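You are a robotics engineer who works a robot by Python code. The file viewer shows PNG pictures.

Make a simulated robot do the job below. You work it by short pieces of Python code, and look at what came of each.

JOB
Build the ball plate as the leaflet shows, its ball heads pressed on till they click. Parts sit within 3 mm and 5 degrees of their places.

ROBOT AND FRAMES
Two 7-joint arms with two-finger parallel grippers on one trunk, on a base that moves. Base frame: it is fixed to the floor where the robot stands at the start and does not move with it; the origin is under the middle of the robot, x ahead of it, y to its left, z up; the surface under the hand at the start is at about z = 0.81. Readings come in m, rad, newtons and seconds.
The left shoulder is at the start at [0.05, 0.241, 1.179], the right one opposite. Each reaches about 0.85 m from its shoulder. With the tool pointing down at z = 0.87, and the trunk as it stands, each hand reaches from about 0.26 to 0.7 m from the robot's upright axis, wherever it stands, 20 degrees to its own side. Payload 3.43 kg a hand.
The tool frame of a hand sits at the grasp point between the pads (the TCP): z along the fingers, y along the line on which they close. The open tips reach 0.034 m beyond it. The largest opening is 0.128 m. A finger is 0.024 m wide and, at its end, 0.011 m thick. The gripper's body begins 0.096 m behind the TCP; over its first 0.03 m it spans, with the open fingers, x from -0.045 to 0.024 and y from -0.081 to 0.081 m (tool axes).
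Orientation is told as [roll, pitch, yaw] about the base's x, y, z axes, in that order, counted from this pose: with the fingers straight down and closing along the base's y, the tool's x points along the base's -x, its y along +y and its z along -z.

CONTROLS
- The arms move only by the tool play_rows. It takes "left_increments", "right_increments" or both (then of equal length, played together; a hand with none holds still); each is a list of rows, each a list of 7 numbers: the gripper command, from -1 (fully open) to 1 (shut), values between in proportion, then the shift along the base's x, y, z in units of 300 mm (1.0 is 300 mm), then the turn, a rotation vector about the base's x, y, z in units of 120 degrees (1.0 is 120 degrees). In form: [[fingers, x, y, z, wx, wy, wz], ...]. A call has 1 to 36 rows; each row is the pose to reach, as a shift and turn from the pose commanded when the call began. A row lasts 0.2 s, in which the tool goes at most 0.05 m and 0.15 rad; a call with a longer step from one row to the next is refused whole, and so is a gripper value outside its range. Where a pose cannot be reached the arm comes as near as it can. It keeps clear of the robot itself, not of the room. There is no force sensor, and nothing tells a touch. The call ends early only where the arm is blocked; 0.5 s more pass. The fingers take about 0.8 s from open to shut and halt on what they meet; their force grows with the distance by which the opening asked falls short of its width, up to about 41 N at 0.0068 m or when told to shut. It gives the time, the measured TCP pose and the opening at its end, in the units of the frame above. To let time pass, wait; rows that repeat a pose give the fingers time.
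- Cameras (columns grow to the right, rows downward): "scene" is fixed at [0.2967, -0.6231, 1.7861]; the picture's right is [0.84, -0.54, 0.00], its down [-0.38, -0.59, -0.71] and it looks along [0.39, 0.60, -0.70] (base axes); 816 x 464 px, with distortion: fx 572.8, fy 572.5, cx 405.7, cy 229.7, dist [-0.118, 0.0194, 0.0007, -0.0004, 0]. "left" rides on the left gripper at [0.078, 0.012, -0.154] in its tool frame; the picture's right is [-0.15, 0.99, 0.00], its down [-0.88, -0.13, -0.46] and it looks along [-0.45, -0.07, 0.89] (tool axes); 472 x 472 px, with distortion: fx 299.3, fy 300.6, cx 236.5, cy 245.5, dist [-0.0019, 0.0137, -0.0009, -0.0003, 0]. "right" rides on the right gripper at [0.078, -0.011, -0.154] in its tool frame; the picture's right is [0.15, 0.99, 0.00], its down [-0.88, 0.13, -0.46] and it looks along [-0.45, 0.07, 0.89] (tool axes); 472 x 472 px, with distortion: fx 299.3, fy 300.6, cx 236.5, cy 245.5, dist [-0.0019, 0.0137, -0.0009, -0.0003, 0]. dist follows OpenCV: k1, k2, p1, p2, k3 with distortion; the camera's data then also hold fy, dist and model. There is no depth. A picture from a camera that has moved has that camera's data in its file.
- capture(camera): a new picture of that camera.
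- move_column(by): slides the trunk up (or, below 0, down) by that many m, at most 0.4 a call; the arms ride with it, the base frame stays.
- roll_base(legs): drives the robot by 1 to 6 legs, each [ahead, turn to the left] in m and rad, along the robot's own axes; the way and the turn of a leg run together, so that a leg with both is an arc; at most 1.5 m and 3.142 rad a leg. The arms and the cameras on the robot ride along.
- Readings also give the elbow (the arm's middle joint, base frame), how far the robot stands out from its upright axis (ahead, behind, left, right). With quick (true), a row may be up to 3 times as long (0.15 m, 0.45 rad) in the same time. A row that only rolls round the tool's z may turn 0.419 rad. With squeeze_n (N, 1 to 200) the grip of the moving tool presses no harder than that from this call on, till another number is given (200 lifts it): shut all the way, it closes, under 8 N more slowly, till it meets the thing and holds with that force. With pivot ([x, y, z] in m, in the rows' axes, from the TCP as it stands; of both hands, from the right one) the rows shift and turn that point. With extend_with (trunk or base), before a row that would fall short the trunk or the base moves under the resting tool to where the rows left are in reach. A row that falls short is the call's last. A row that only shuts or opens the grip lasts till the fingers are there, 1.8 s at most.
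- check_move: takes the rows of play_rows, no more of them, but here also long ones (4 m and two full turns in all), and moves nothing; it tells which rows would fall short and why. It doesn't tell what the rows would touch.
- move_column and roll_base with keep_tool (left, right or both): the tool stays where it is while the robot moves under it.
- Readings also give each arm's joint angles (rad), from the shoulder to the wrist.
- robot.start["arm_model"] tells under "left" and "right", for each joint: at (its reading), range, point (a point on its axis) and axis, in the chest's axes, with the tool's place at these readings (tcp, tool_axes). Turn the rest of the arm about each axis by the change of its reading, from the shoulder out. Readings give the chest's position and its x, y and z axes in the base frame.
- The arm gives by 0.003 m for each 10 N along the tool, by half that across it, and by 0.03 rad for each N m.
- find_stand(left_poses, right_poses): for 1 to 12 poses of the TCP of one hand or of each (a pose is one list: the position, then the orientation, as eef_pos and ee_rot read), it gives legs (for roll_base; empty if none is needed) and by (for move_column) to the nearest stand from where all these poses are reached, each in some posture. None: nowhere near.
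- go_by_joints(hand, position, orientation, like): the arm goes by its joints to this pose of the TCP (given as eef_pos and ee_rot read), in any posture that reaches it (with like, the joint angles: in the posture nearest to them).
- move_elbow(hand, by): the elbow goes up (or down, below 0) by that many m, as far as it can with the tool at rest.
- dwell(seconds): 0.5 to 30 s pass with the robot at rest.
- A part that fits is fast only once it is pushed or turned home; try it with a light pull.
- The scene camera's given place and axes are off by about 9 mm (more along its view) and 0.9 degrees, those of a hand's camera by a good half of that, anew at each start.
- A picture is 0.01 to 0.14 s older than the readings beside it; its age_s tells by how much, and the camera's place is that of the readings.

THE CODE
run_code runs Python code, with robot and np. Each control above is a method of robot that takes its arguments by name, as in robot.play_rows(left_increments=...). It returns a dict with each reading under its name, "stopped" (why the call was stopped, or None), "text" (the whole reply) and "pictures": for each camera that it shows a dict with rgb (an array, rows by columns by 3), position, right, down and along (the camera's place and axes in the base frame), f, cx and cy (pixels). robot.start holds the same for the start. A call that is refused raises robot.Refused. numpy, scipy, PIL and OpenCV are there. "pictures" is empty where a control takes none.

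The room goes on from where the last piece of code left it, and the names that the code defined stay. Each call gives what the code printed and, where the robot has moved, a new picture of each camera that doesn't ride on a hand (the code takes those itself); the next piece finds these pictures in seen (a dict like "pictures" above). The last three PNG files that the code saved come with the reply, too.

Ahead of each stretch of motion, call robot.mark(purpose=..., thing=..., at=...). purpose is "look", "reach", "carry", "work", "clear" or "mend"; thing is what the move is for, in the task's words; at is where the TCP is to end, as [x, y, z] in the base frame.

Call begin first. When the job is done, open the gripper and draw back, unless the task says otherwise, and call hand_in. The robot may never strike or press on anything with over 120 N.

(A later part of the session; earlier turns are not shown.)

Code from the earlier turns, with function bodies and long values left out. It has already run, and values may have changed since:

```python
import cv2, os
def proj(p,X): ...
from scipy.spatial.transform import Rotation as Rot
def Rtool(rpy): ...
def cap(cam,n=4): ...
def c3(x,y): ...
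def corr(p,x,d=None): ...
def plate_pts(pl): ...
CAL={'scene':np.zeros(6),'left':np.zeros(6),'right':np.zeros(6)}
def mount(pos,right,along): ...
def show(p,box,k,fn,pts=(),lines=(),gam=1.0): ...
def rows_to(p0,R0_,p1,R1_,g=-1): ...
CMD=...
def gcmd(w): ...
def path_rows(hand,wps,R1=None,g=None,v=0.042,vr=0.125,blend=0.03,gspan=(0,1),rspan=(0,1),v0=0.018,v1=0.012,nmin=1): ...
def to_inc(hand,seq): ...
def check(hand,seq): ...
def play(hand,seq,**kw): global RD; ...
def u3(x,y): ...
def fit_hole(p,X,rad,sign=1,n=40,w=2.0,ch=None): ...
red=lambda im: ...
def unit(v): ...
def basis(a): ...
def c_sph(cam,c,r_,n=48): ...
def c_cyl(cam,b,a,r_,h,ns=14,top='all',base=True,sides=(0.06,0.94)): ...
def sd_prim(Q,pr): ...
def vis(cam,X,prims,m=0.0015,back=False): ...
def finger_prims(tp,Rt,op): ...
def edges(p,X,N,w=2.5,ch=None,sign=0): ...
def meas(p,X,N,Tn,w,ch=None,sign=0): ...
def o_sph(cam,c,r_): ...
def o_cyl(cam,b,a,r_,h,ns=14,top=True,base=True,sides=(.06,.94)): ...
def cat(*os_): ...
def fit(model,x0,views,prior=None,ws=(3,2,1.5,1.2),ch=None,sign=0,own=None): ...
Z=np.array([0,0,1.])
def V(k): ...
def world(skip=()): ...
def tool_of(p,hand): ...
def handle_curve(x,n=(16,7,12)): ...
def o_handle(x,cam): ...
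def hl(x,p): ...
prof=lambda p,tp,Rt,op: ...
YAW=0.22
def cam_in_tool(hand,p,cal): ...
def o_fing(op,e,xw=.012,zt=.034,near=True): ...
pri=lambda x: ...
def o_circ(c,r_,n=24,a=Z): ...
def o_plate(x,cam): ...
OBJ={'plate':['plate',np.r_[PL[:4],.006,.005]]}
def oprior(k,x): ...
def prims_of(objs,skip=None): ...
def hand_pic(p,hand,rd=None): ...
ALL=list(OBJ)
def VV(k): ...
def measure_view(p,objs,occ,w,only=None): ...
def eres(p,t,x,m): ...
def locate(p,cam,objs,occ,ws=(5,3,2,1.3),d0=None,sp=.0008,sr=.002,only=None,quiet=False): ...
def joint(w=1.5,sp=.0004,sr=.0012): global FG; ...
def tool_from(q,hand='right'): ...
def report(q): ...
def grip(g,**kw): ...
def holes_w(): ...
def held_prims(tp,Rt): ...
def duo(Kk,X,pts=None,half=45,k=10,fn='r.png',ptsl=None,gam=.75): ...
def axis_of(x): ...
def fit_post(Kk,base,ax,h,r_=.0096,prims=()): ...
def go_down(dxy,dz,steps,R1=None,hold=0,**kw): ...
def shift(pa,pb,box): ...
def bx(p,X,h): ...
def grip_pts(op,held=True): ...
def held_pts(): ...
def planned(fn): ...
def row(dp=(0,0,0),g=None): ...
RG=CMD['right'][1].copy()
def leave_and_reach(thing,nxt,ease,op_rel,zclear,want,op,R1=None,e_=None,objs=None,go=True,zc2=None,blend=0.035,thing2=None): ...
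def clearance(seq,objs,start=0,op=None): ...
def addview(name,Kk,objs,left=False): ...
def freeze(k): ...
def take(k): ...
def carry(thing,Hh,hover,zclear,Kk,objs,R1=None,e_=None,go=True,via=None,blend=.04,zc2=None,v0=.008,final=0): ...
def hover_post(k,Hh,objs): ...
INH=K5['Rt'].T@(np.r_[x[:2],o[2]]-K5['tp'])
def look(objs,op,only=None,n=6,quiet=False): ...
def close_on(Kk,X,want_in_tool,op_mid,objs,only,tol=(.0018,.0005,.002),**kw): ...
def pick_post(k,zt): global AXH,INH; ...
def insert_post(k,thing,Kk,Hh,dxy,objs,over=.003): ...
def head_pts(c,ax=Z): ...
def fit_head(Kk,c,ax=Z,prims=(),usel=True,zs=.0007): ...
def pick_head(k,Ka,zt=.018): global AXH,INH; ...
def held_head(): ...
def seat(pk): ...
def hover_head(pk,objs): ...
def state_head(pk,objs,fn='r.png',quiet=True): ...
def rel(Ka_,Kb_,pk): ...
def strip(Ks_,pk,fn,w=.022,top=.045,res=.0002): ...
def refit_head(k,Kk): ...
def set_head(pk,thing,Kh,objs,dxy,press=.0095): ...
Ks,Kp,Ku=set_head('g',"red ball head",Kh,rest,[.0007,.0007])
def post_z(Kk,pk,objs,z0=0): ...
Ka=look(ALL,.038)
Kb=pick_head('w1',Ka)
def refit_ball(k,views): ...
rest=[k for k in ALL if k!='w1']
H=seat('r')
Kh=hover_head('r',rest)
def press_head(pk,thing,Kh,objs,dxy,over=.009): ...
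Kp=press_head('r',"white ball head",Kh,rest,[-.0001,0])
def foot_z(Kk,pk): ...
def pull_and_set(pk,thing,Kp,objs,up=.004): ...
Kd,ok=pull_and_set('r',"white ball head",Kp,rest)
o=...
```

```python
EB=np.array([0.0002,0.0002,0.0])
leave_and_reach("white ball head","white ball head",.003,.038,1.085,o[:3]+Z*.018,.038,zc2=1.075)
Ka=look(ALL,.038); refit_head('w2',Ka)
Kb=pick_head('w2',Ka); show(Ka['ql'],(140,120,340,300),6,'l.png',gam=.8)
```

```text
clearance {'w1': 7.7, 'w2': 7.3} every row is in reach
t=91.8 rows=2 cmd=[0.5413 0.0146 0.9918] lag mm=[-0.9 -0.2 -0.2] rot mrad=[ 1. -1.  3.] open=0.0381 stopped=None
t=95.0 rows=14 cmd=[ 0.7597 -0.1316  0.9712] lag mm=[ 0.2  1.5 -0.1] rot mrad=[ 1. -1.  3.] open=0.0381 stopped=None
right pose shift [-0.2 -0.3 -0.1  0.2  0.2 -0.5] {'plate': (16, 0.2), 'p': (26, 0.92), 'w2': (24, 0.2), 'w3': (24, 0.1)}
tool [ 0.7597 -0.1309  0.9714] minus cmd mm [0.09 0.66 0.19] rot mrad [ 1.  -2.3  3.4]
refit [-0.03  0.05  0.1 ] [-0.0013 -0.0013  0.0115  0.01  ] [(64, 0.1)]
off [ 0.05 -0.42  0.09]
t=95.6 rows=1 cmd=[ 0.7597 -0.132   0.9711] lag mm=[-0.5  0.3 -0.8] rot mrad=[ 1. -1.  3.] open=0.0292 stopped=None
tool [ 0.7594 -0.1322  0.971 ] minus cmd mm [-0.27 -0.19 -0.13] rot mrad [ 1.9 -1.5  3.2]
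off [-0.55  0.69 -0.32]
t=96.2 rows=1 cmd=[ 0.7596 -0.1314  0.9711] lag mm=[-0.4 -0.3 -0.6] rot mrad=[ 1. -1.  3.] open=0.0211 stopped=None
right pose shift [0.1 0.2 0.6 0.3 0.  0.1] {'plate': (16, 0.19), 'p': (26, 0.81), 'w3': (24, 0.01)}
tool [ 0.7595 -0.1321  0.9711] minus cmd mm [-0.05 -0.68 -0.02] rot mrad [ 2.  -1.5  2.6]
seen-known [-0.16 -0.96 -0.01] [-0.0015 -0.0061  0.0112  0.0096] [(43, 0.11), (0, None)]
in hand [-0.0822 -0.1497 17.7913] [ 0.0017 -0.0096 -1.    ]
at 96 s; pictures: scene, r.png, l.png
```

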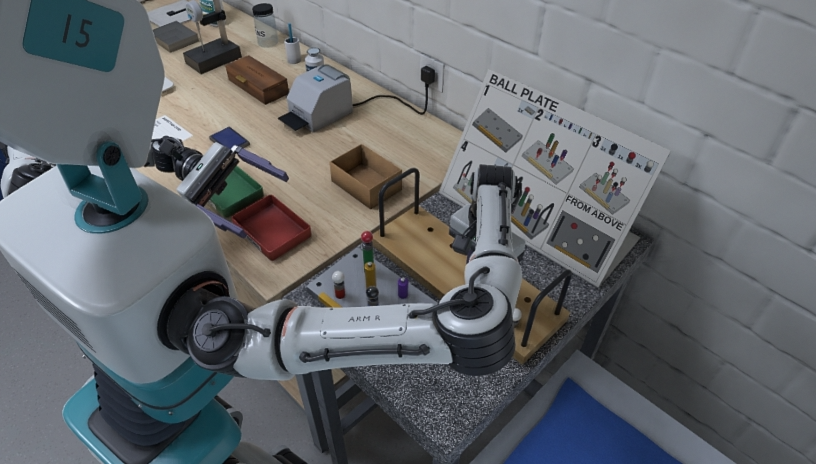

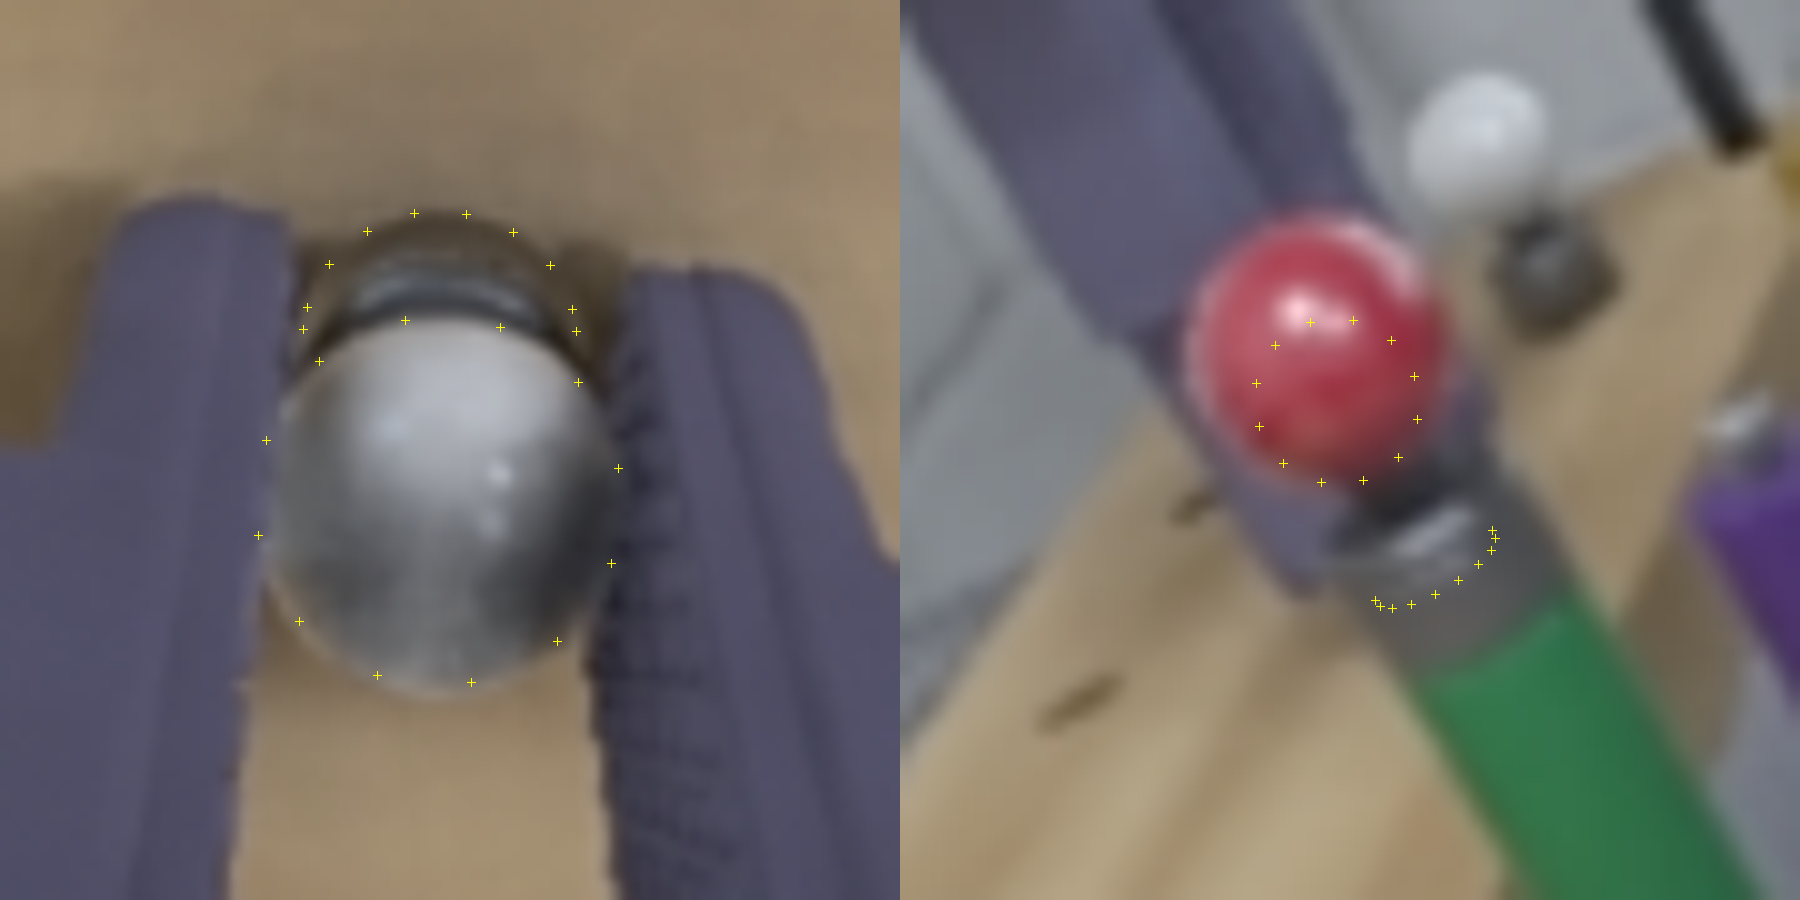

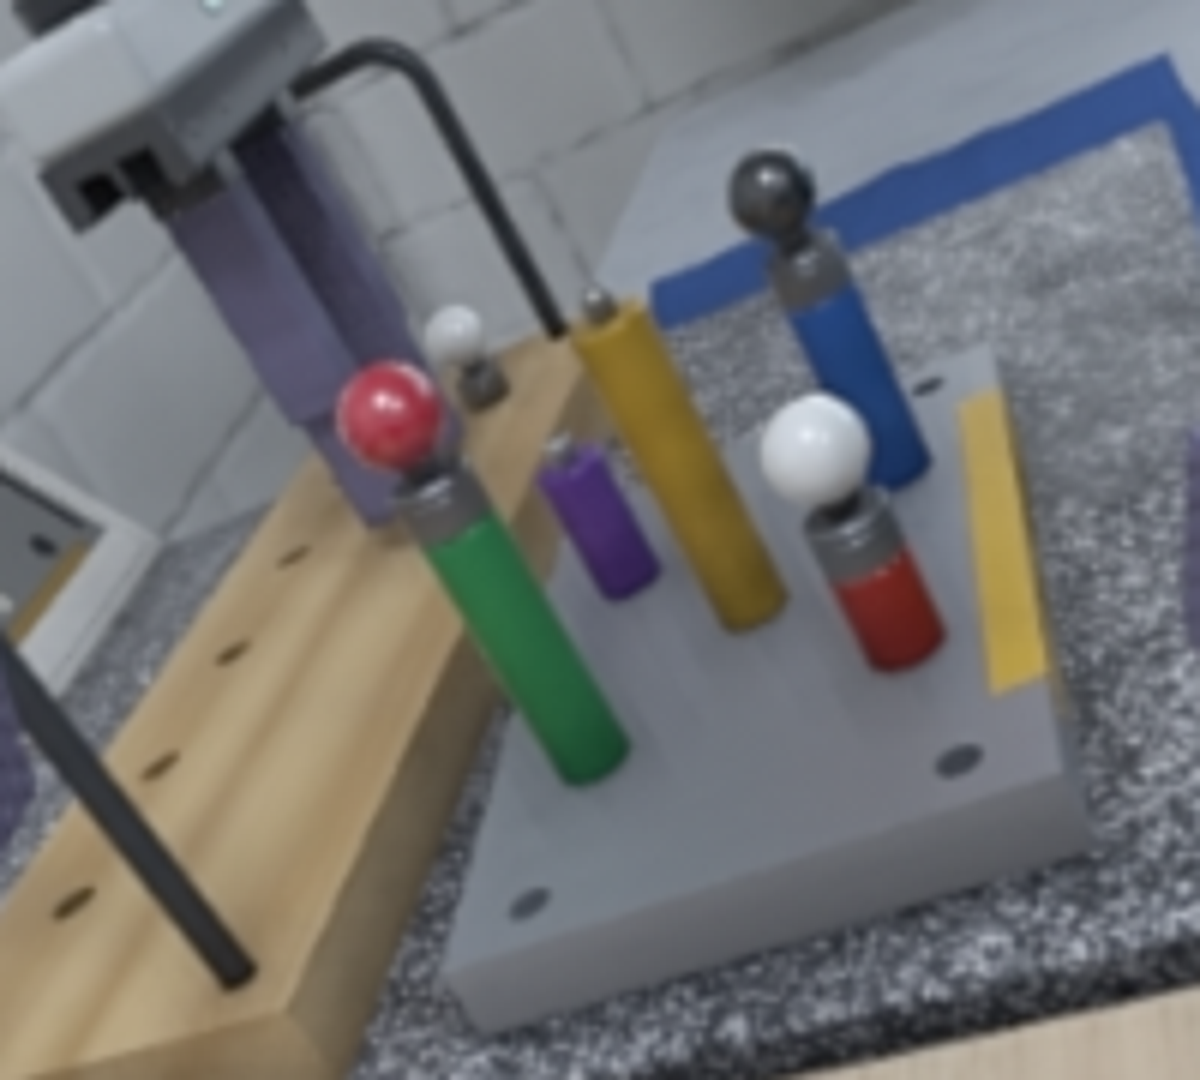

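```python
refit_ball('w1',[(Ka['ql'],Ka['vl']['occ']),(corr(cap('scene',6),CAL['scene']),[])]); print('white ball vs seat',(OBJ['w1'][1][:3]-seat('r'))*1000)
rest=[k for k in ALL if k!='w2']; HELD=held_head()
H=seat('p'); EP=np.array([0.0,-0.0002,0.0003])
carry("white ball head",H,.017,1.045,Kb,rest,blend=.035)
Kh=hover_head('p',rest); print('post',post_z(Kh,'p',rest))
```

```text
w1 moved by [ 0.03 -0.4   0.13  0.1 ] [(47, 0.1), (45, 0.1)]
white ball vs seat [ 0.0254 -0.4012  0.9271]
clearance {'p': 8.7} every row is in reach
t=98.6 rows=10 cmd=[ 0.6436 -0.0481  1.0238] lag mm=[ 0.7 -1.   0.2] rot mrad=[ 2.  2. -0.] open=0.0211 stopped=None
right pose shift [-0.2  0.9 -0.2  0.2 -0.5 -0.7] {'plate': (64, 0.2), 'p': (29, 0.3), 'y': (43, 0.39), 'r': (20, 0.11), 'g': (31, 0.4), 'hr': (18, 0.79), 'w1': (23, 0.5), 'w3': (8, 0.11), 'hb': (17, 0.5), 'HL': (8, 0.15)}
tool [ 0.6439 -0.0481  1.0244] minus cmd mm [0.3  0.04 0.57] rot mrad [2.8 2.3 1. ]
by grip: ball-seat [ 0.23  0.25 17.27] socket-top [ 0.17  0.44 17.27]
seen: ball-seat [ 0.58  0.22 17.58] socket-top [-0.01  0.42 17.59] [ 0.0211 -0.0073  0.0115  0.0097] [(43, 0.13), (30, 0.11)]
post (array([-0.19, -0.42, -0.15]), array([0.001, 0.007]), [(32, 0.2), (39, 0.1)])
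at 99 s; pictures: scene, r.png
```

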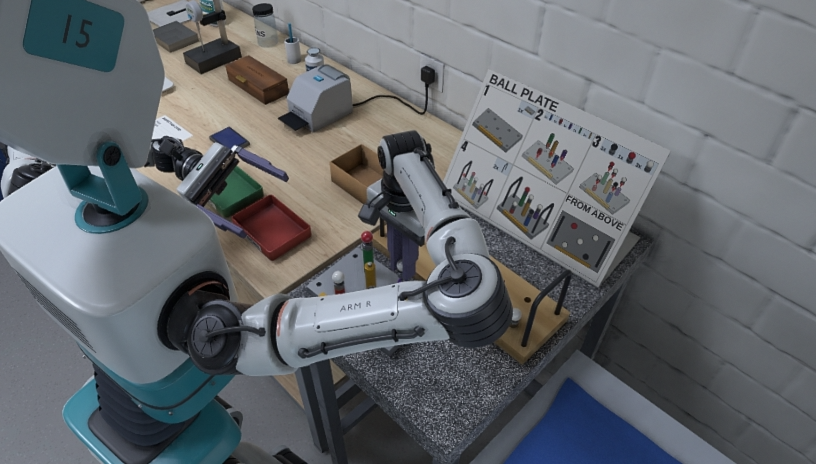

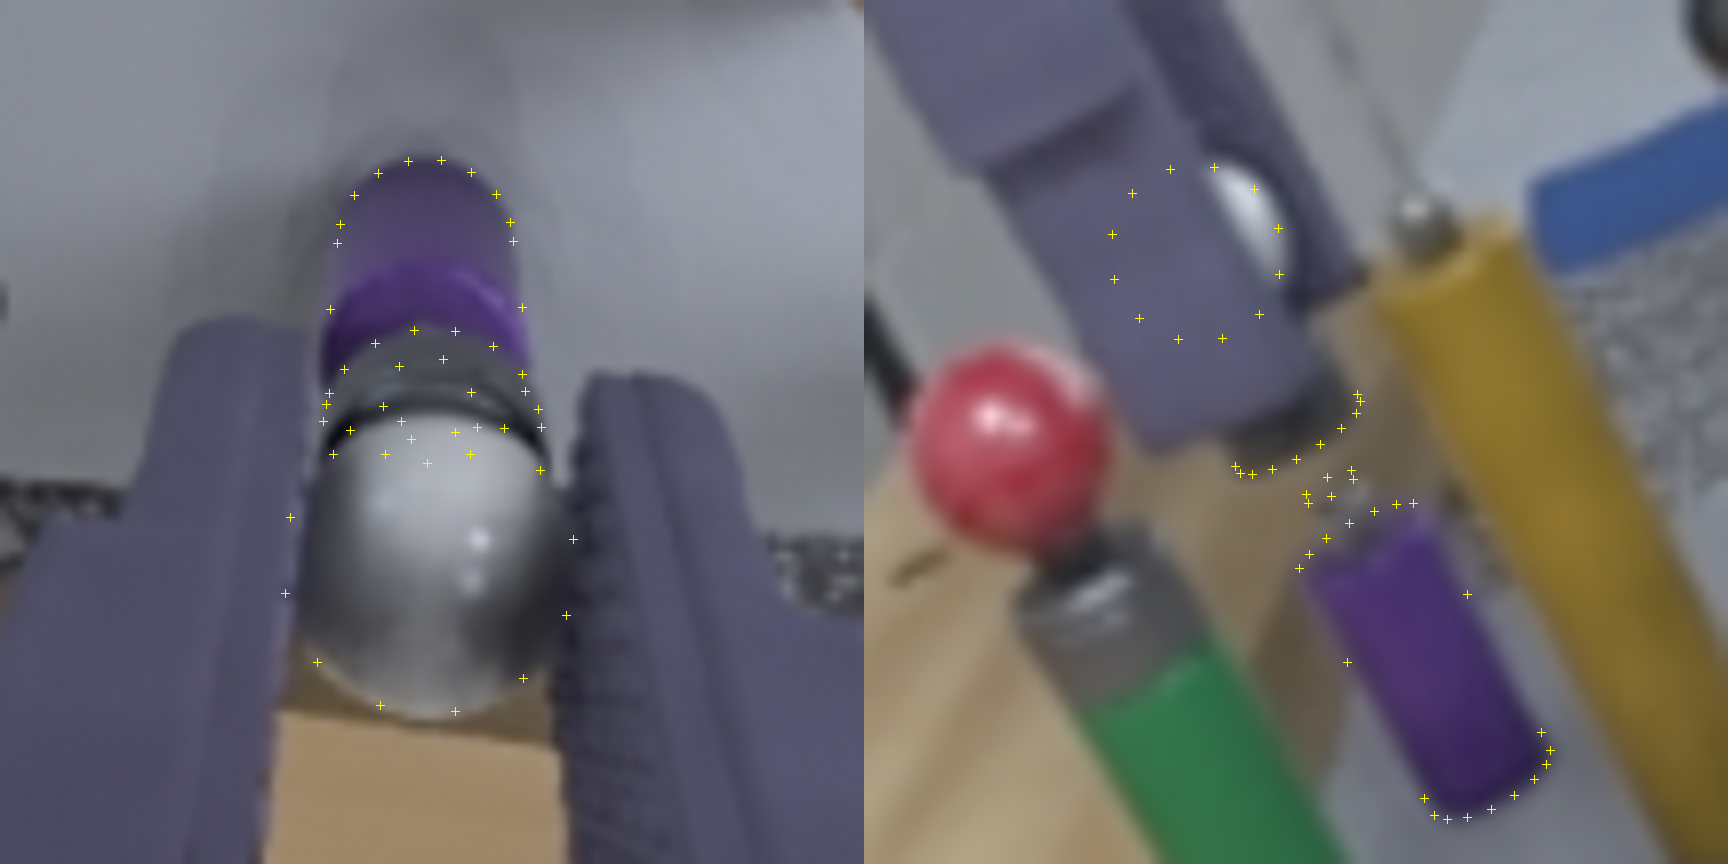

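```python
Kp=press_head('p',"white ball head",Kh,rest,[-.0003,-.0007])
ok=False
if Kp['c'][2]-seat('p')[2]<.0015:
    Kd,ok=pull_and_set('p',"white ball head",Kp,rest)
```

```text
t=100.3 rows=8 cmd=[ 0.6433 -0.0488  0.9975] lag mm=[-1.2  0.2  8.5] rot mrad=[ 3. -4.  1.] open=0.0211 stopped=None
tool [ 0.6437 -0.0487  1.0068] minus cmd mm [0.47 0.16 9.27] rot mrad [ 3.3 -5.9  1.7]
  by grip: ball-seat [ 0.24 -0.32 -0.3 ]  force ~ 29 N
  seen: ball-seat [ 0.53 -0.28  0.3 ] [ 0.0061 -0.004 ] [(39, 0.11), (28, 0.11)]
  foot (array([-0.08, -0.24, -0.25]), array([0.01 , 0.011]), [(22, 0.11), (37, 0.1)])
t=101.4 rows=3 cmd=[ 0.6433 -0.0488  1.0108] lag mm=[-2.2  0.4 -0.3] rot mrad=[1. 2. 1.] open=0.0211 stopped=None
tool [ 0.6421 -0.0485  1.0104] minus cmd mm [-1.19  0.3  -0.45] rot mrad [1.7 0.7 2. ]
  PULL: hand rose 3.55 mm, foot rose 2.30 mm
t=102.0 rows=2 cmd=[ 0.6442 -0.0487  1.0045] lag mm=[-1.8  0.6  3.4] rot mrad=[ 5. -4.  0.] open=0.0211 stopped=None
tool [ 0.6433 -0.0488  1.007 ] minus cmd mm [-0.9  -0.11  2.58] rot mrad [ 4.7 -3.   0.9]
  down: foot (array([ 0.08, -0.27, -0.23]), array([0.007, 0.017]), [(22, 0.11), (37, 0.1)]) 0.0 ball-seat [-0.26 -0.44 -0.07]
at 102 s; pictures: scene, r.png, z.png
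```

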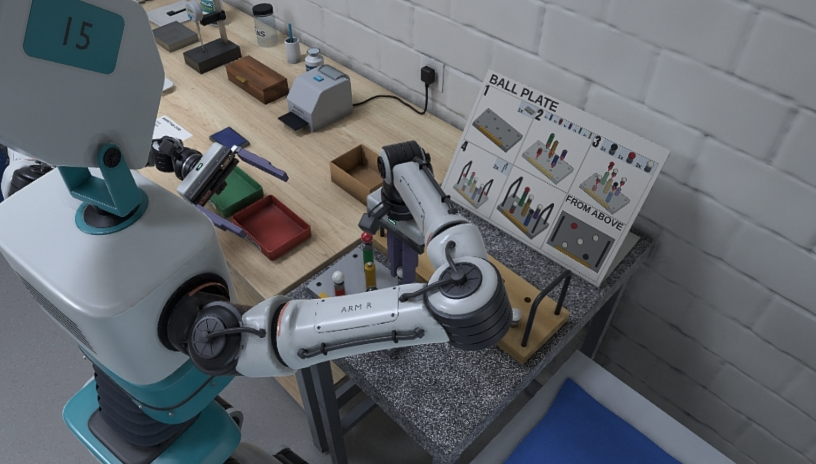

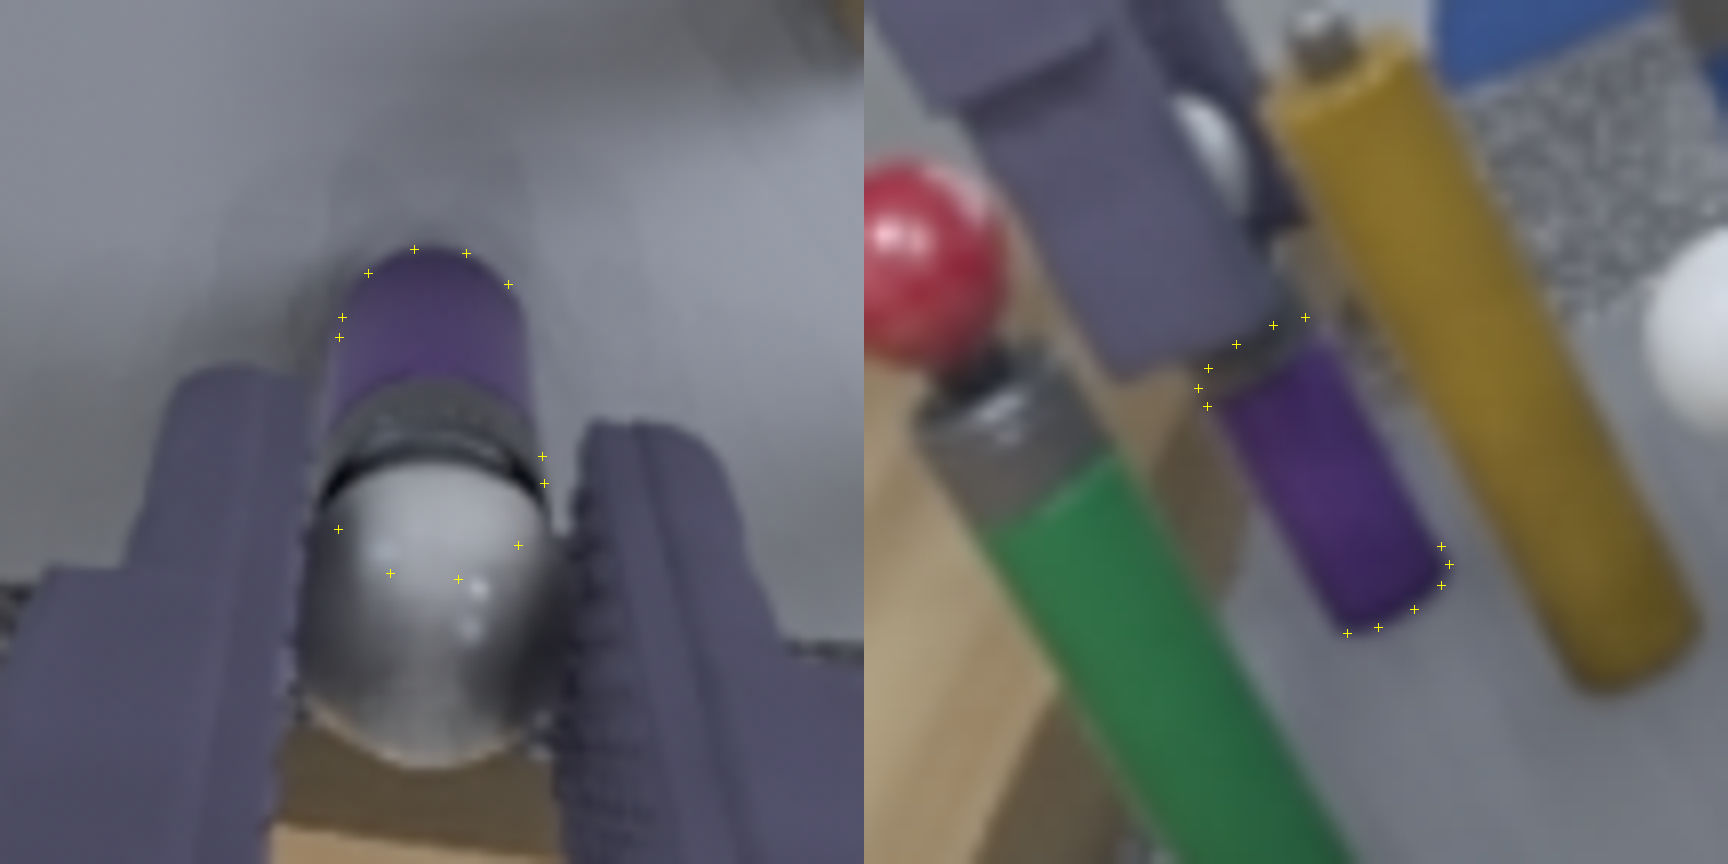

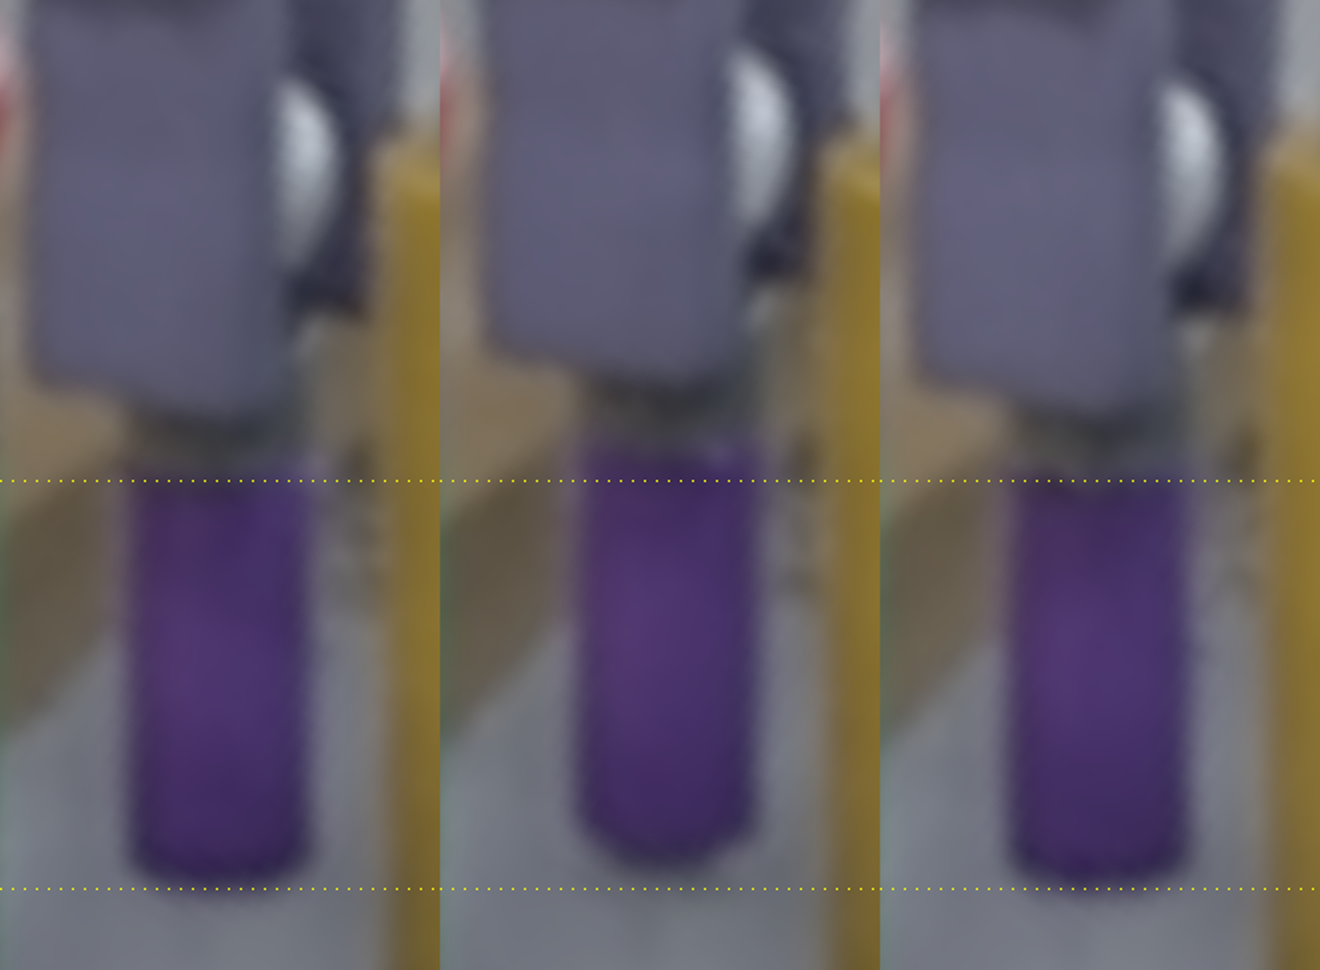

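```python
OBJ['w2'][1][:3]=seat('p')+Z*.0002; HELD=[]; o=OBJ['w3'][1]
def leave_and_reach(thing,nxt,ease,op_rel,zclear,want,op,R1=None,e_=None,objs=None,go=True,zc2=None,blend=0.035,rspan=(.15,.75),vr=.125,via=None):
    R1=RG if R1 is None else R1; tgt=want-(EB if e_ is None else e_)
    s1=planned([row((0,0,ease)),row(g=gcmd(op_rel))] if ease>0 else [row(g=gcmd(op_rel))])
    p0=s1[-1][1]
    mk=lambda:path_rows('right',[[p0[0],p0[1],zclear]]+(via or [])+[[tgt[0],tgt[1],zc2 or zclear],tgt],R1,g=gcmd(op),blend=blend,v0=.014,v1=.008,gspan=(.25,.7),rspan=rspan,vr=vr)
    full=planned([lambda:s1,mk]); print(len(full),'rows; clearance',clearance(full,objs or ALL,start=len(s1)+1),check('right',full))
    if not go: return
    robot.mark(purpose="clear",thing=thing,at=list(map(float,p0))); play('right',s1)
    robot.mark(purpose="reach",thing=nxt,at=list(map(float,want))); play('right',mk())
for rel_ in (0,-.9,-1.1):
    leave_and_reach("white ball head","white ball head",.003,.038,1.065,o[:3]+Z*.020,.034,R1=Rot.from_euler('z',rel_).as_matrix()@RG,zc2=1.05,rspan=(.12,.72),vr=.145,go=False)
```

```text
13 rows; clearance {'w2': 7.6, 'w3': 5.3, 'HR': -0.7} every row is in reach
15 rows; clearance {'w2': 7.6, 'w3': 5.2, 'HR': 4.0} every row is in reach
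17 rows; clearance {'w2': 7.6, 'w3': 5.2, 'HR': 9.1} every row is in reach
at 102 s; pictures: scene
```

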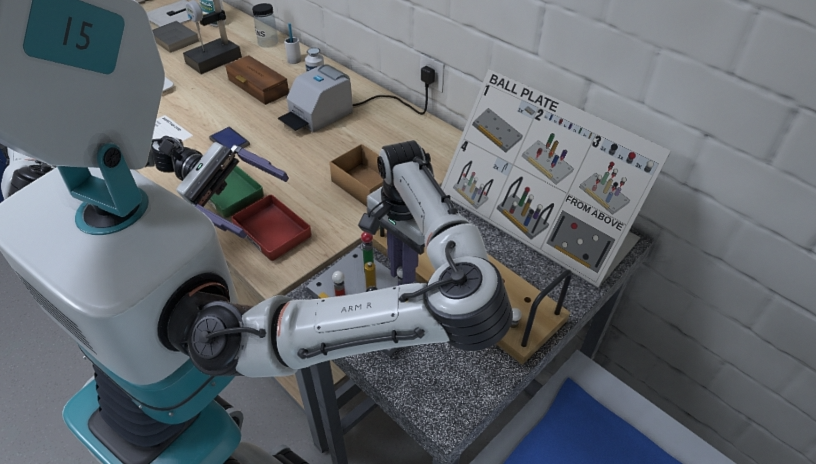

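```python
def Rcmd(yaw,tilt=(-.002,.001)): return Rot.from_rotvec([tilt[0],tilt[1],0]).as_matrix()@Rtool([0,0,yaw])
leave_and_reach("white ball head","white ball head",.003,.038,1.065,o[:3]+Z*.020,.036,R1=Rcmd(YAW-1.15),zc2=1.05,rspan=(.12,.74),vr=.148)
Ka=look(ALL,.036); refit_head('w3',Ka); print(RD['right_joint angles'],'ball in tool',Ka['Rt'].T@(o[:3]-Ka['tp'])*1000)
show(Ka['q'],(0,0,472,400),3,'r.png',pts=np.r_[proj(Ka['q'],head_pts(o[:3])(Ka['q']['position'])),proj(Ka['q'],handle_curve(OBJ['HR'][1])[0][::3])],gam=.8); show(Ka['ql'],(140,110,340,300),6,'l.png',gam=.8)
```

```text
17 rows; clearance {'w2': 7.6, 'w3': 6.3, 'HR': 10.4} every row is in reach
t=102.7 rows=2 cmd=[ 0.6442 -0.0487  1.0075] lag mm=[-1.8  0.6  0.4] rot mrad=[ 4. -2.  0.] open=0.0382 stopped=None
t=106.1 rows=15 cmd=[ 0.7782 -0.2154  0.9732] lag mm=[ 0.2 -0.7 -1.6] rot mrad=[ 1. -5. -3.] open=0.0364 stopped=None
right pose shift [ 1.2  0.7  0.1  0.1 -0.1  0. ] {'w3': (22, 0.1)}
tool [ 0.7789 -0.2161  0.9717] minus cmd mm [ 0.63 -0.63 -1.54] rot mrad [ 1.6 -5.7 -2.7]
refit [-0.02  0.02  0.06] [ 0.0028 -0.0082  0.0114  0.0096] [(63, 0.1)]
[2.112, 1.234, -2.159, 1.541, 1.742, -1.501, 1.597] ball in tool [ 1.0007  0.0819 18.3933]
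at 106 s; pictures: scene, r.png, l.png
```

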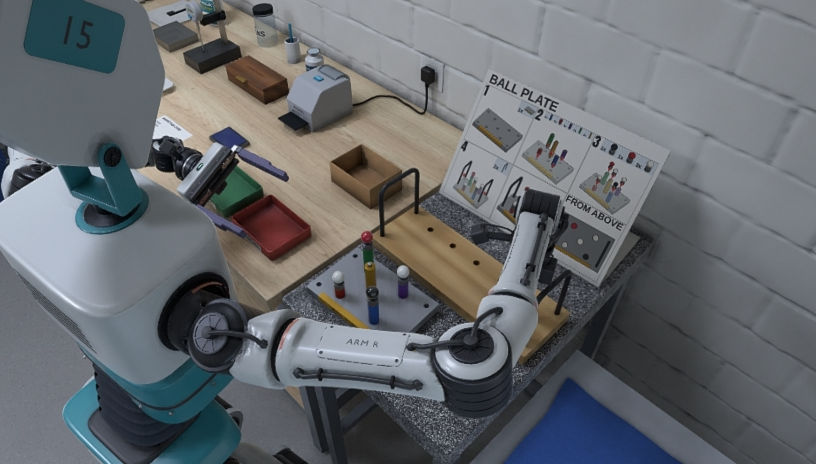

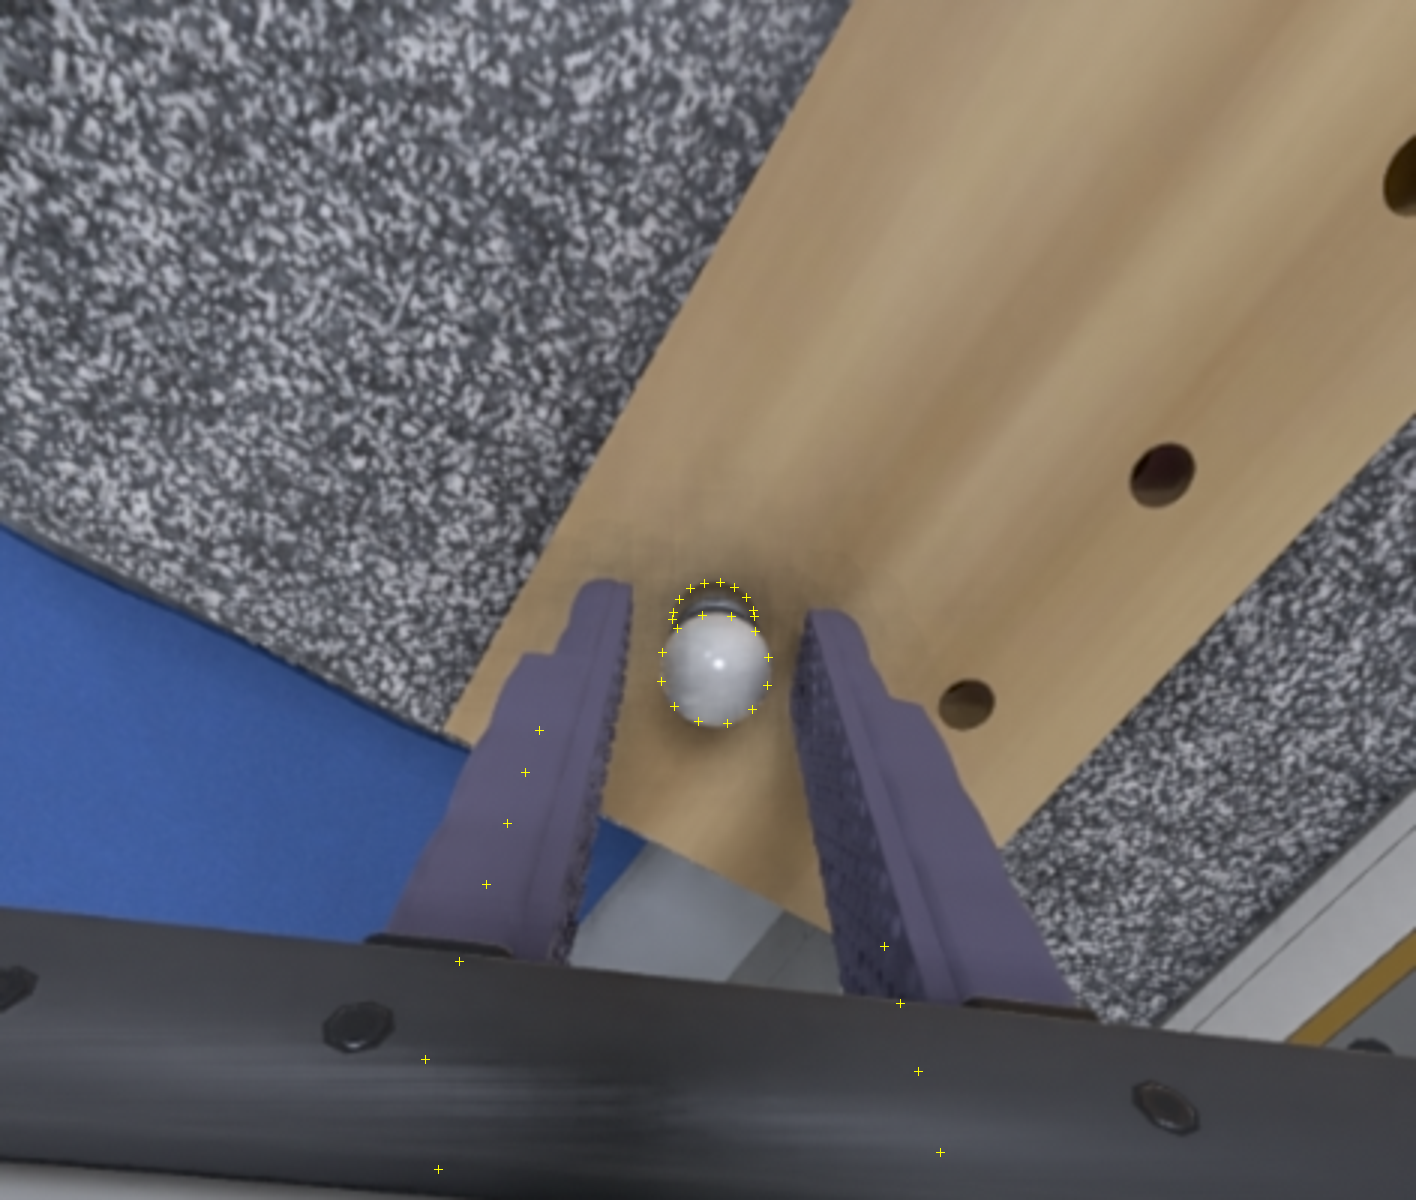

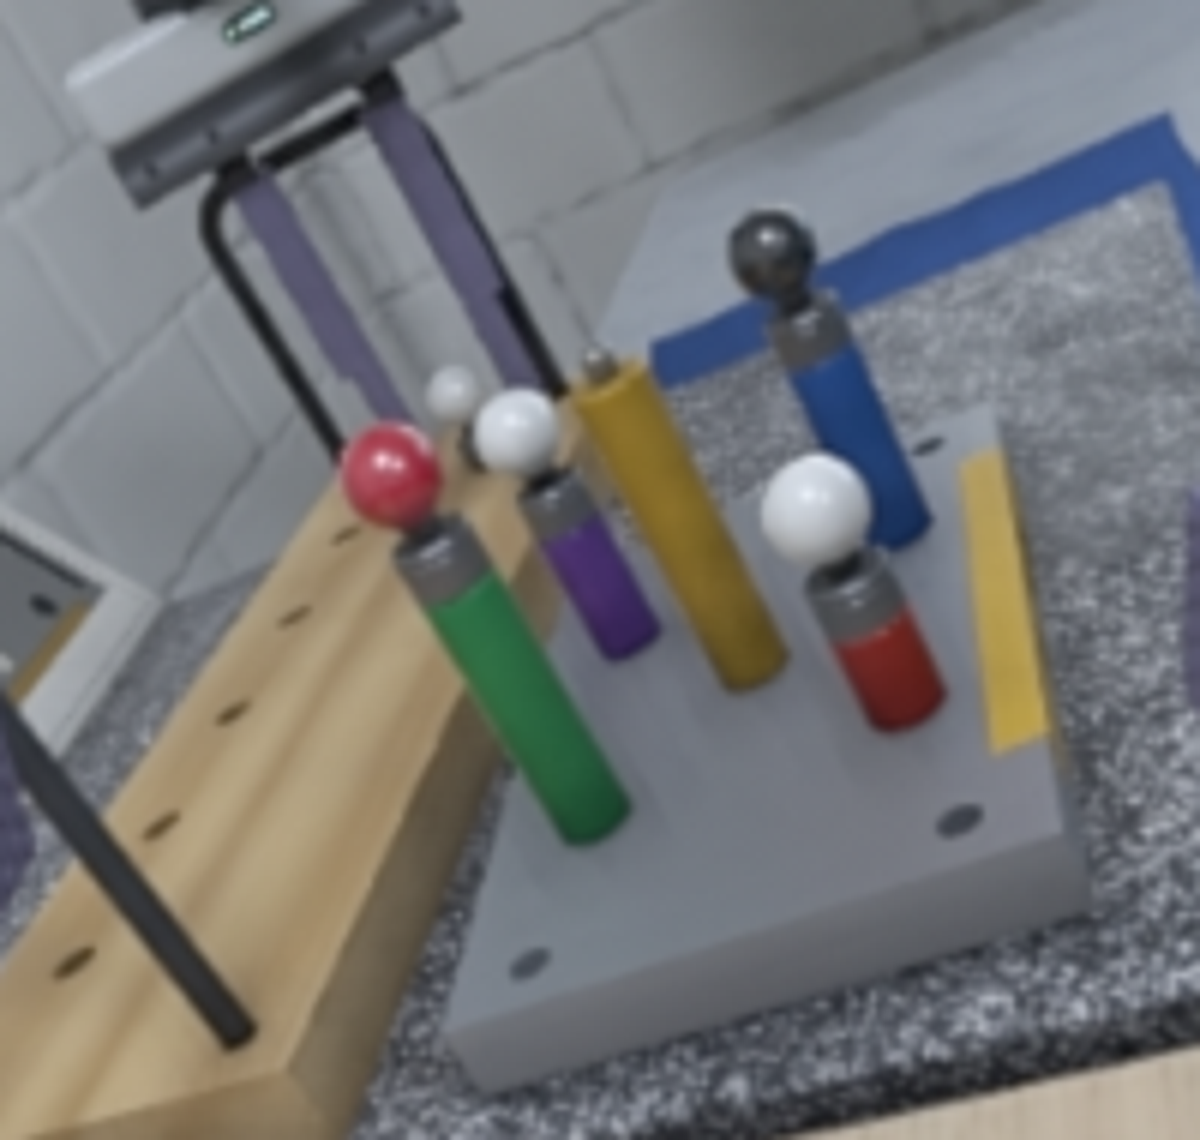

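```python
sc_=corr(cap('scene',6),CAL['scene'])
refit_ball('w2',[(Ka['ql'],Ka['vl']['occ']),(sc_,[])]); print('white ball vs seat',(OBJ['w2'][1][:3]-seat('p'))*1000)
Kb=pick_head('w3',Ka)
INH=Ka['Rt'].T@(OBJ['w3'][1][:3]-Ka['tp']) if abs(INH[2]-.0184)>.0006 else INH
rest=[k for k in ALL if k!='w3']; HELD=held_head()
H=seat('y'); RG=Rcmd(YAW)
def carry(thing,Hh,hover,zclear,Kk,objs,R1=None,e_=None,go=True,via=None,blend=.04,zc2=None,v0=.008,rspan=(.2,.8),vr=.125,v=.042):
    p0=CMD['right'][0]; R1=CMD['right'][1] if R1 is None else R1; Ract=R1@CMD['right'][1].T@Kk['Rt']
    hov=Hh+Z*hover-Ract@INH-(EP if e_ is None else e_)
    seq=path_rows('right',[[p0[0],p0[1],zclear]]+(via or [])+[[hov[0],hov[1],zc2 or zclear],hov],R1,blend=blend,v0=v0,v1=.006,rspan=rspan,vr=vr,v=v)
    print(len(seq),'rows; clearance',clearance(seq,objs,op=RD['right_opening']),check('right',seq))
    if go: robot.mark(purpose="carry",thing=thing,at=list(map(float,hov-Z*hover))); play('right',seq)
carry("white ball head",H,.017,1.07,Kb,rest,R1=RG,blend=.04,zc2=1.095,rspan=(.25,.9),vr=.148,go=False)
```

```text
w2 moved by [ 0.18 -0.26  0.07  0.13] [(40, 0.1), (48, 0.1)]
white ball vs seat [ 0.1831 -0.257   0.2747]
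off [ 1.   -0.02  0.39]
t=106.9 rows=1 cmd=[ 0.7782 -0.2154  0.9732] lag mm=[ 0.1 -0.7 -1.5] rot mrad=[ 1. -5. -3.] open=0.0211 stopped=None
right pose shift [0. 0. 0. 0. 0. 0.] {}
tool [ 0.7776 -0.2167  0.9717] minus cmd mm [-0.67 -1.28 -1.53] rot mrad [ 1.6 -5.8 -2.7]
seen-known [-1.2  -1.06 -0.56] [ 0.0062 -0.0121  0.0115  0.0096] [(45, 0.1), (25, 0.16)]
in hand [ 0.6188 -0.0922 18.4058] [-0.0166  0.0015 -0.9999]
16 rows; clearance {'y': 8.5, 'HR': 12.8} every row is in reach
at 107 s; pictures: scene, r.png
```

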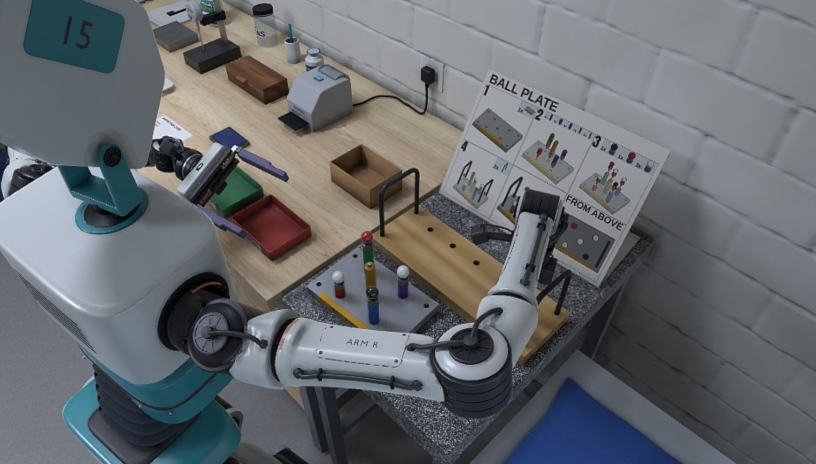

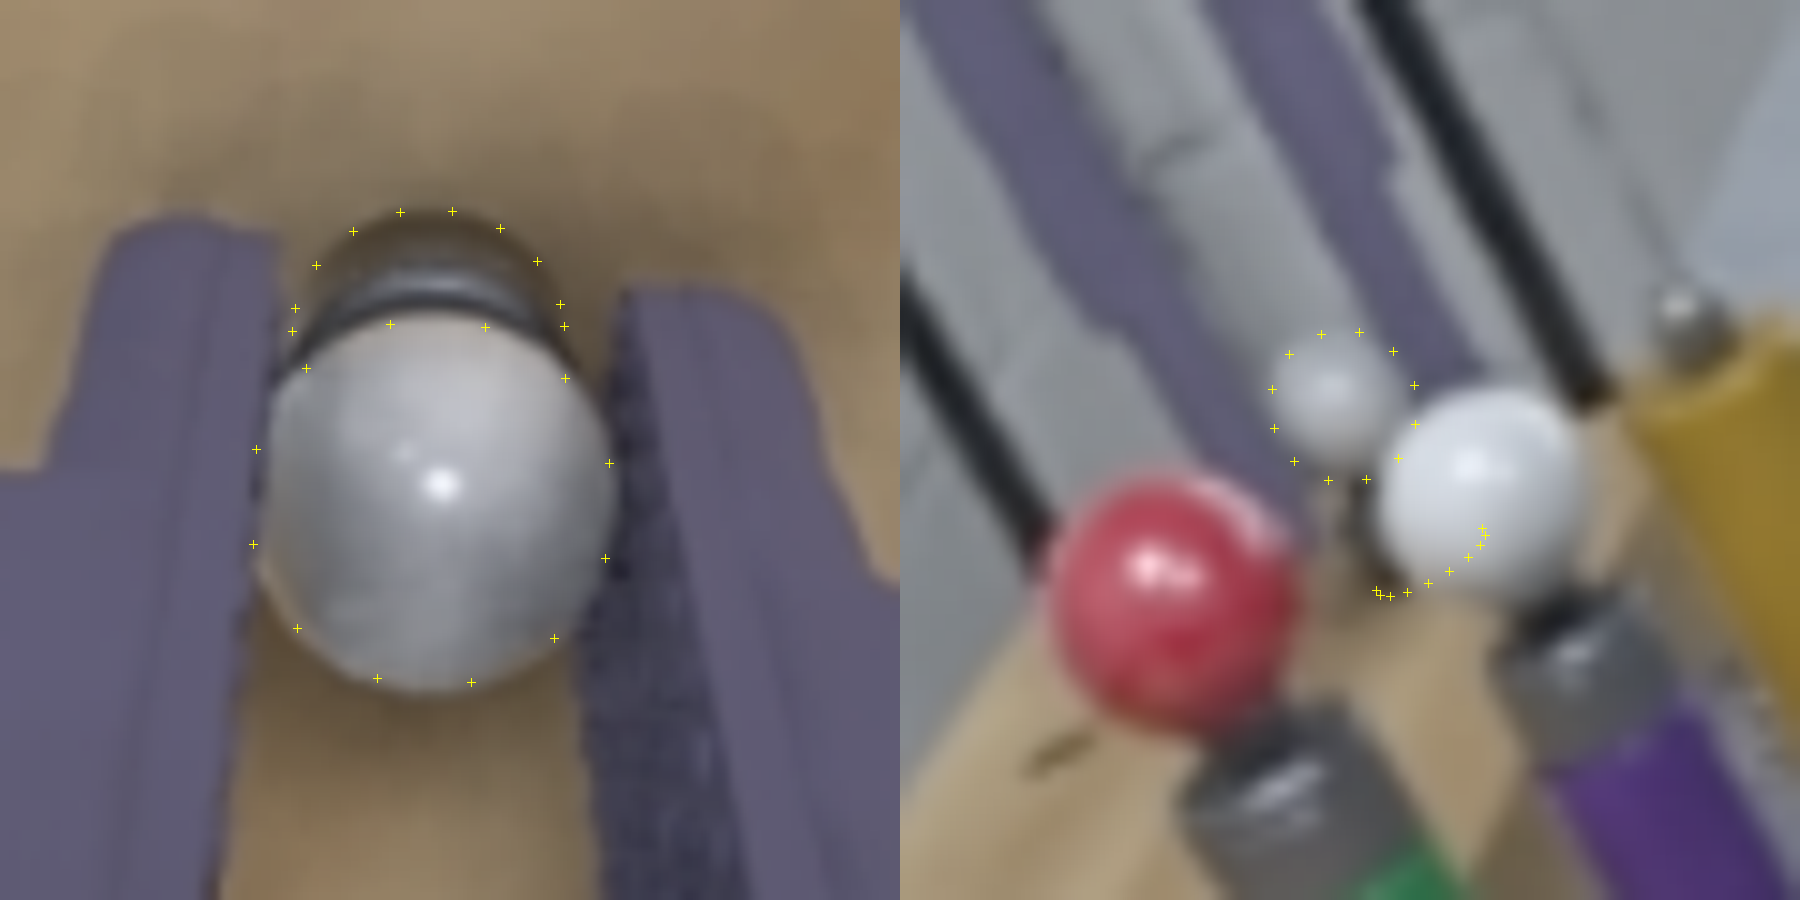

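```python
INH=np.array([.0009,0,.0184]); AXH=unit([-.005,0,-1]); HELD=held_head()
carry("white ball head",H,.017,1.07,Kb,rest,R1=RG,blend=.04,zc2=1.095,rspan=(.25,.9),vr=.148)
Kh=hover_head('y',rest); print('post',post_z(Kh,'y',rest))
```

```text
16 rows; clearance {'y': 8.6, 'HR': 12.8} every row is in reach
t=110.6 rows=16 cmd=[ 0.5932 -0.0171  1.0691] lag mm=[-1.2  0.  -0.6] rot mrad=[ 2.  2. -3.] open=0.0211 stopped=None
right pose shift [-0.8  0.6  0.2 -0.2 -0.6  0.1] {'plate': (64, 0.17), 'b': (20, 0.2), 'p': (11, 0.11), 'y': (30, 0.29), 'r': (13, 0.09), 'w1': (24, 0.36), 'hb': (18, 0.43)}
tool [ 0.5921 -0.0167  1.0691] minus cmd mm [-1.15  0.45 -0.02] rot mrad [ 3.2  0.6 -1.7]
by grip: ball-seat [-1.17  0.6  16.68] socket-top [-1.35  0.6  16.68]
seen: ball-seat [-0.85  0.51 16.01] socket-top [-0.71  0.45 16.01] [-0.0049  0.0021  0.0115  0.01  ] [(40, 0.12), (28, 0.19)]
post (array([-0.14, -0.42, -0.1 ]), array([0.004, 0.   ]), [(34, 0.2), (39, 0.12)])
at 111 s; pictures: scene, r.png
```

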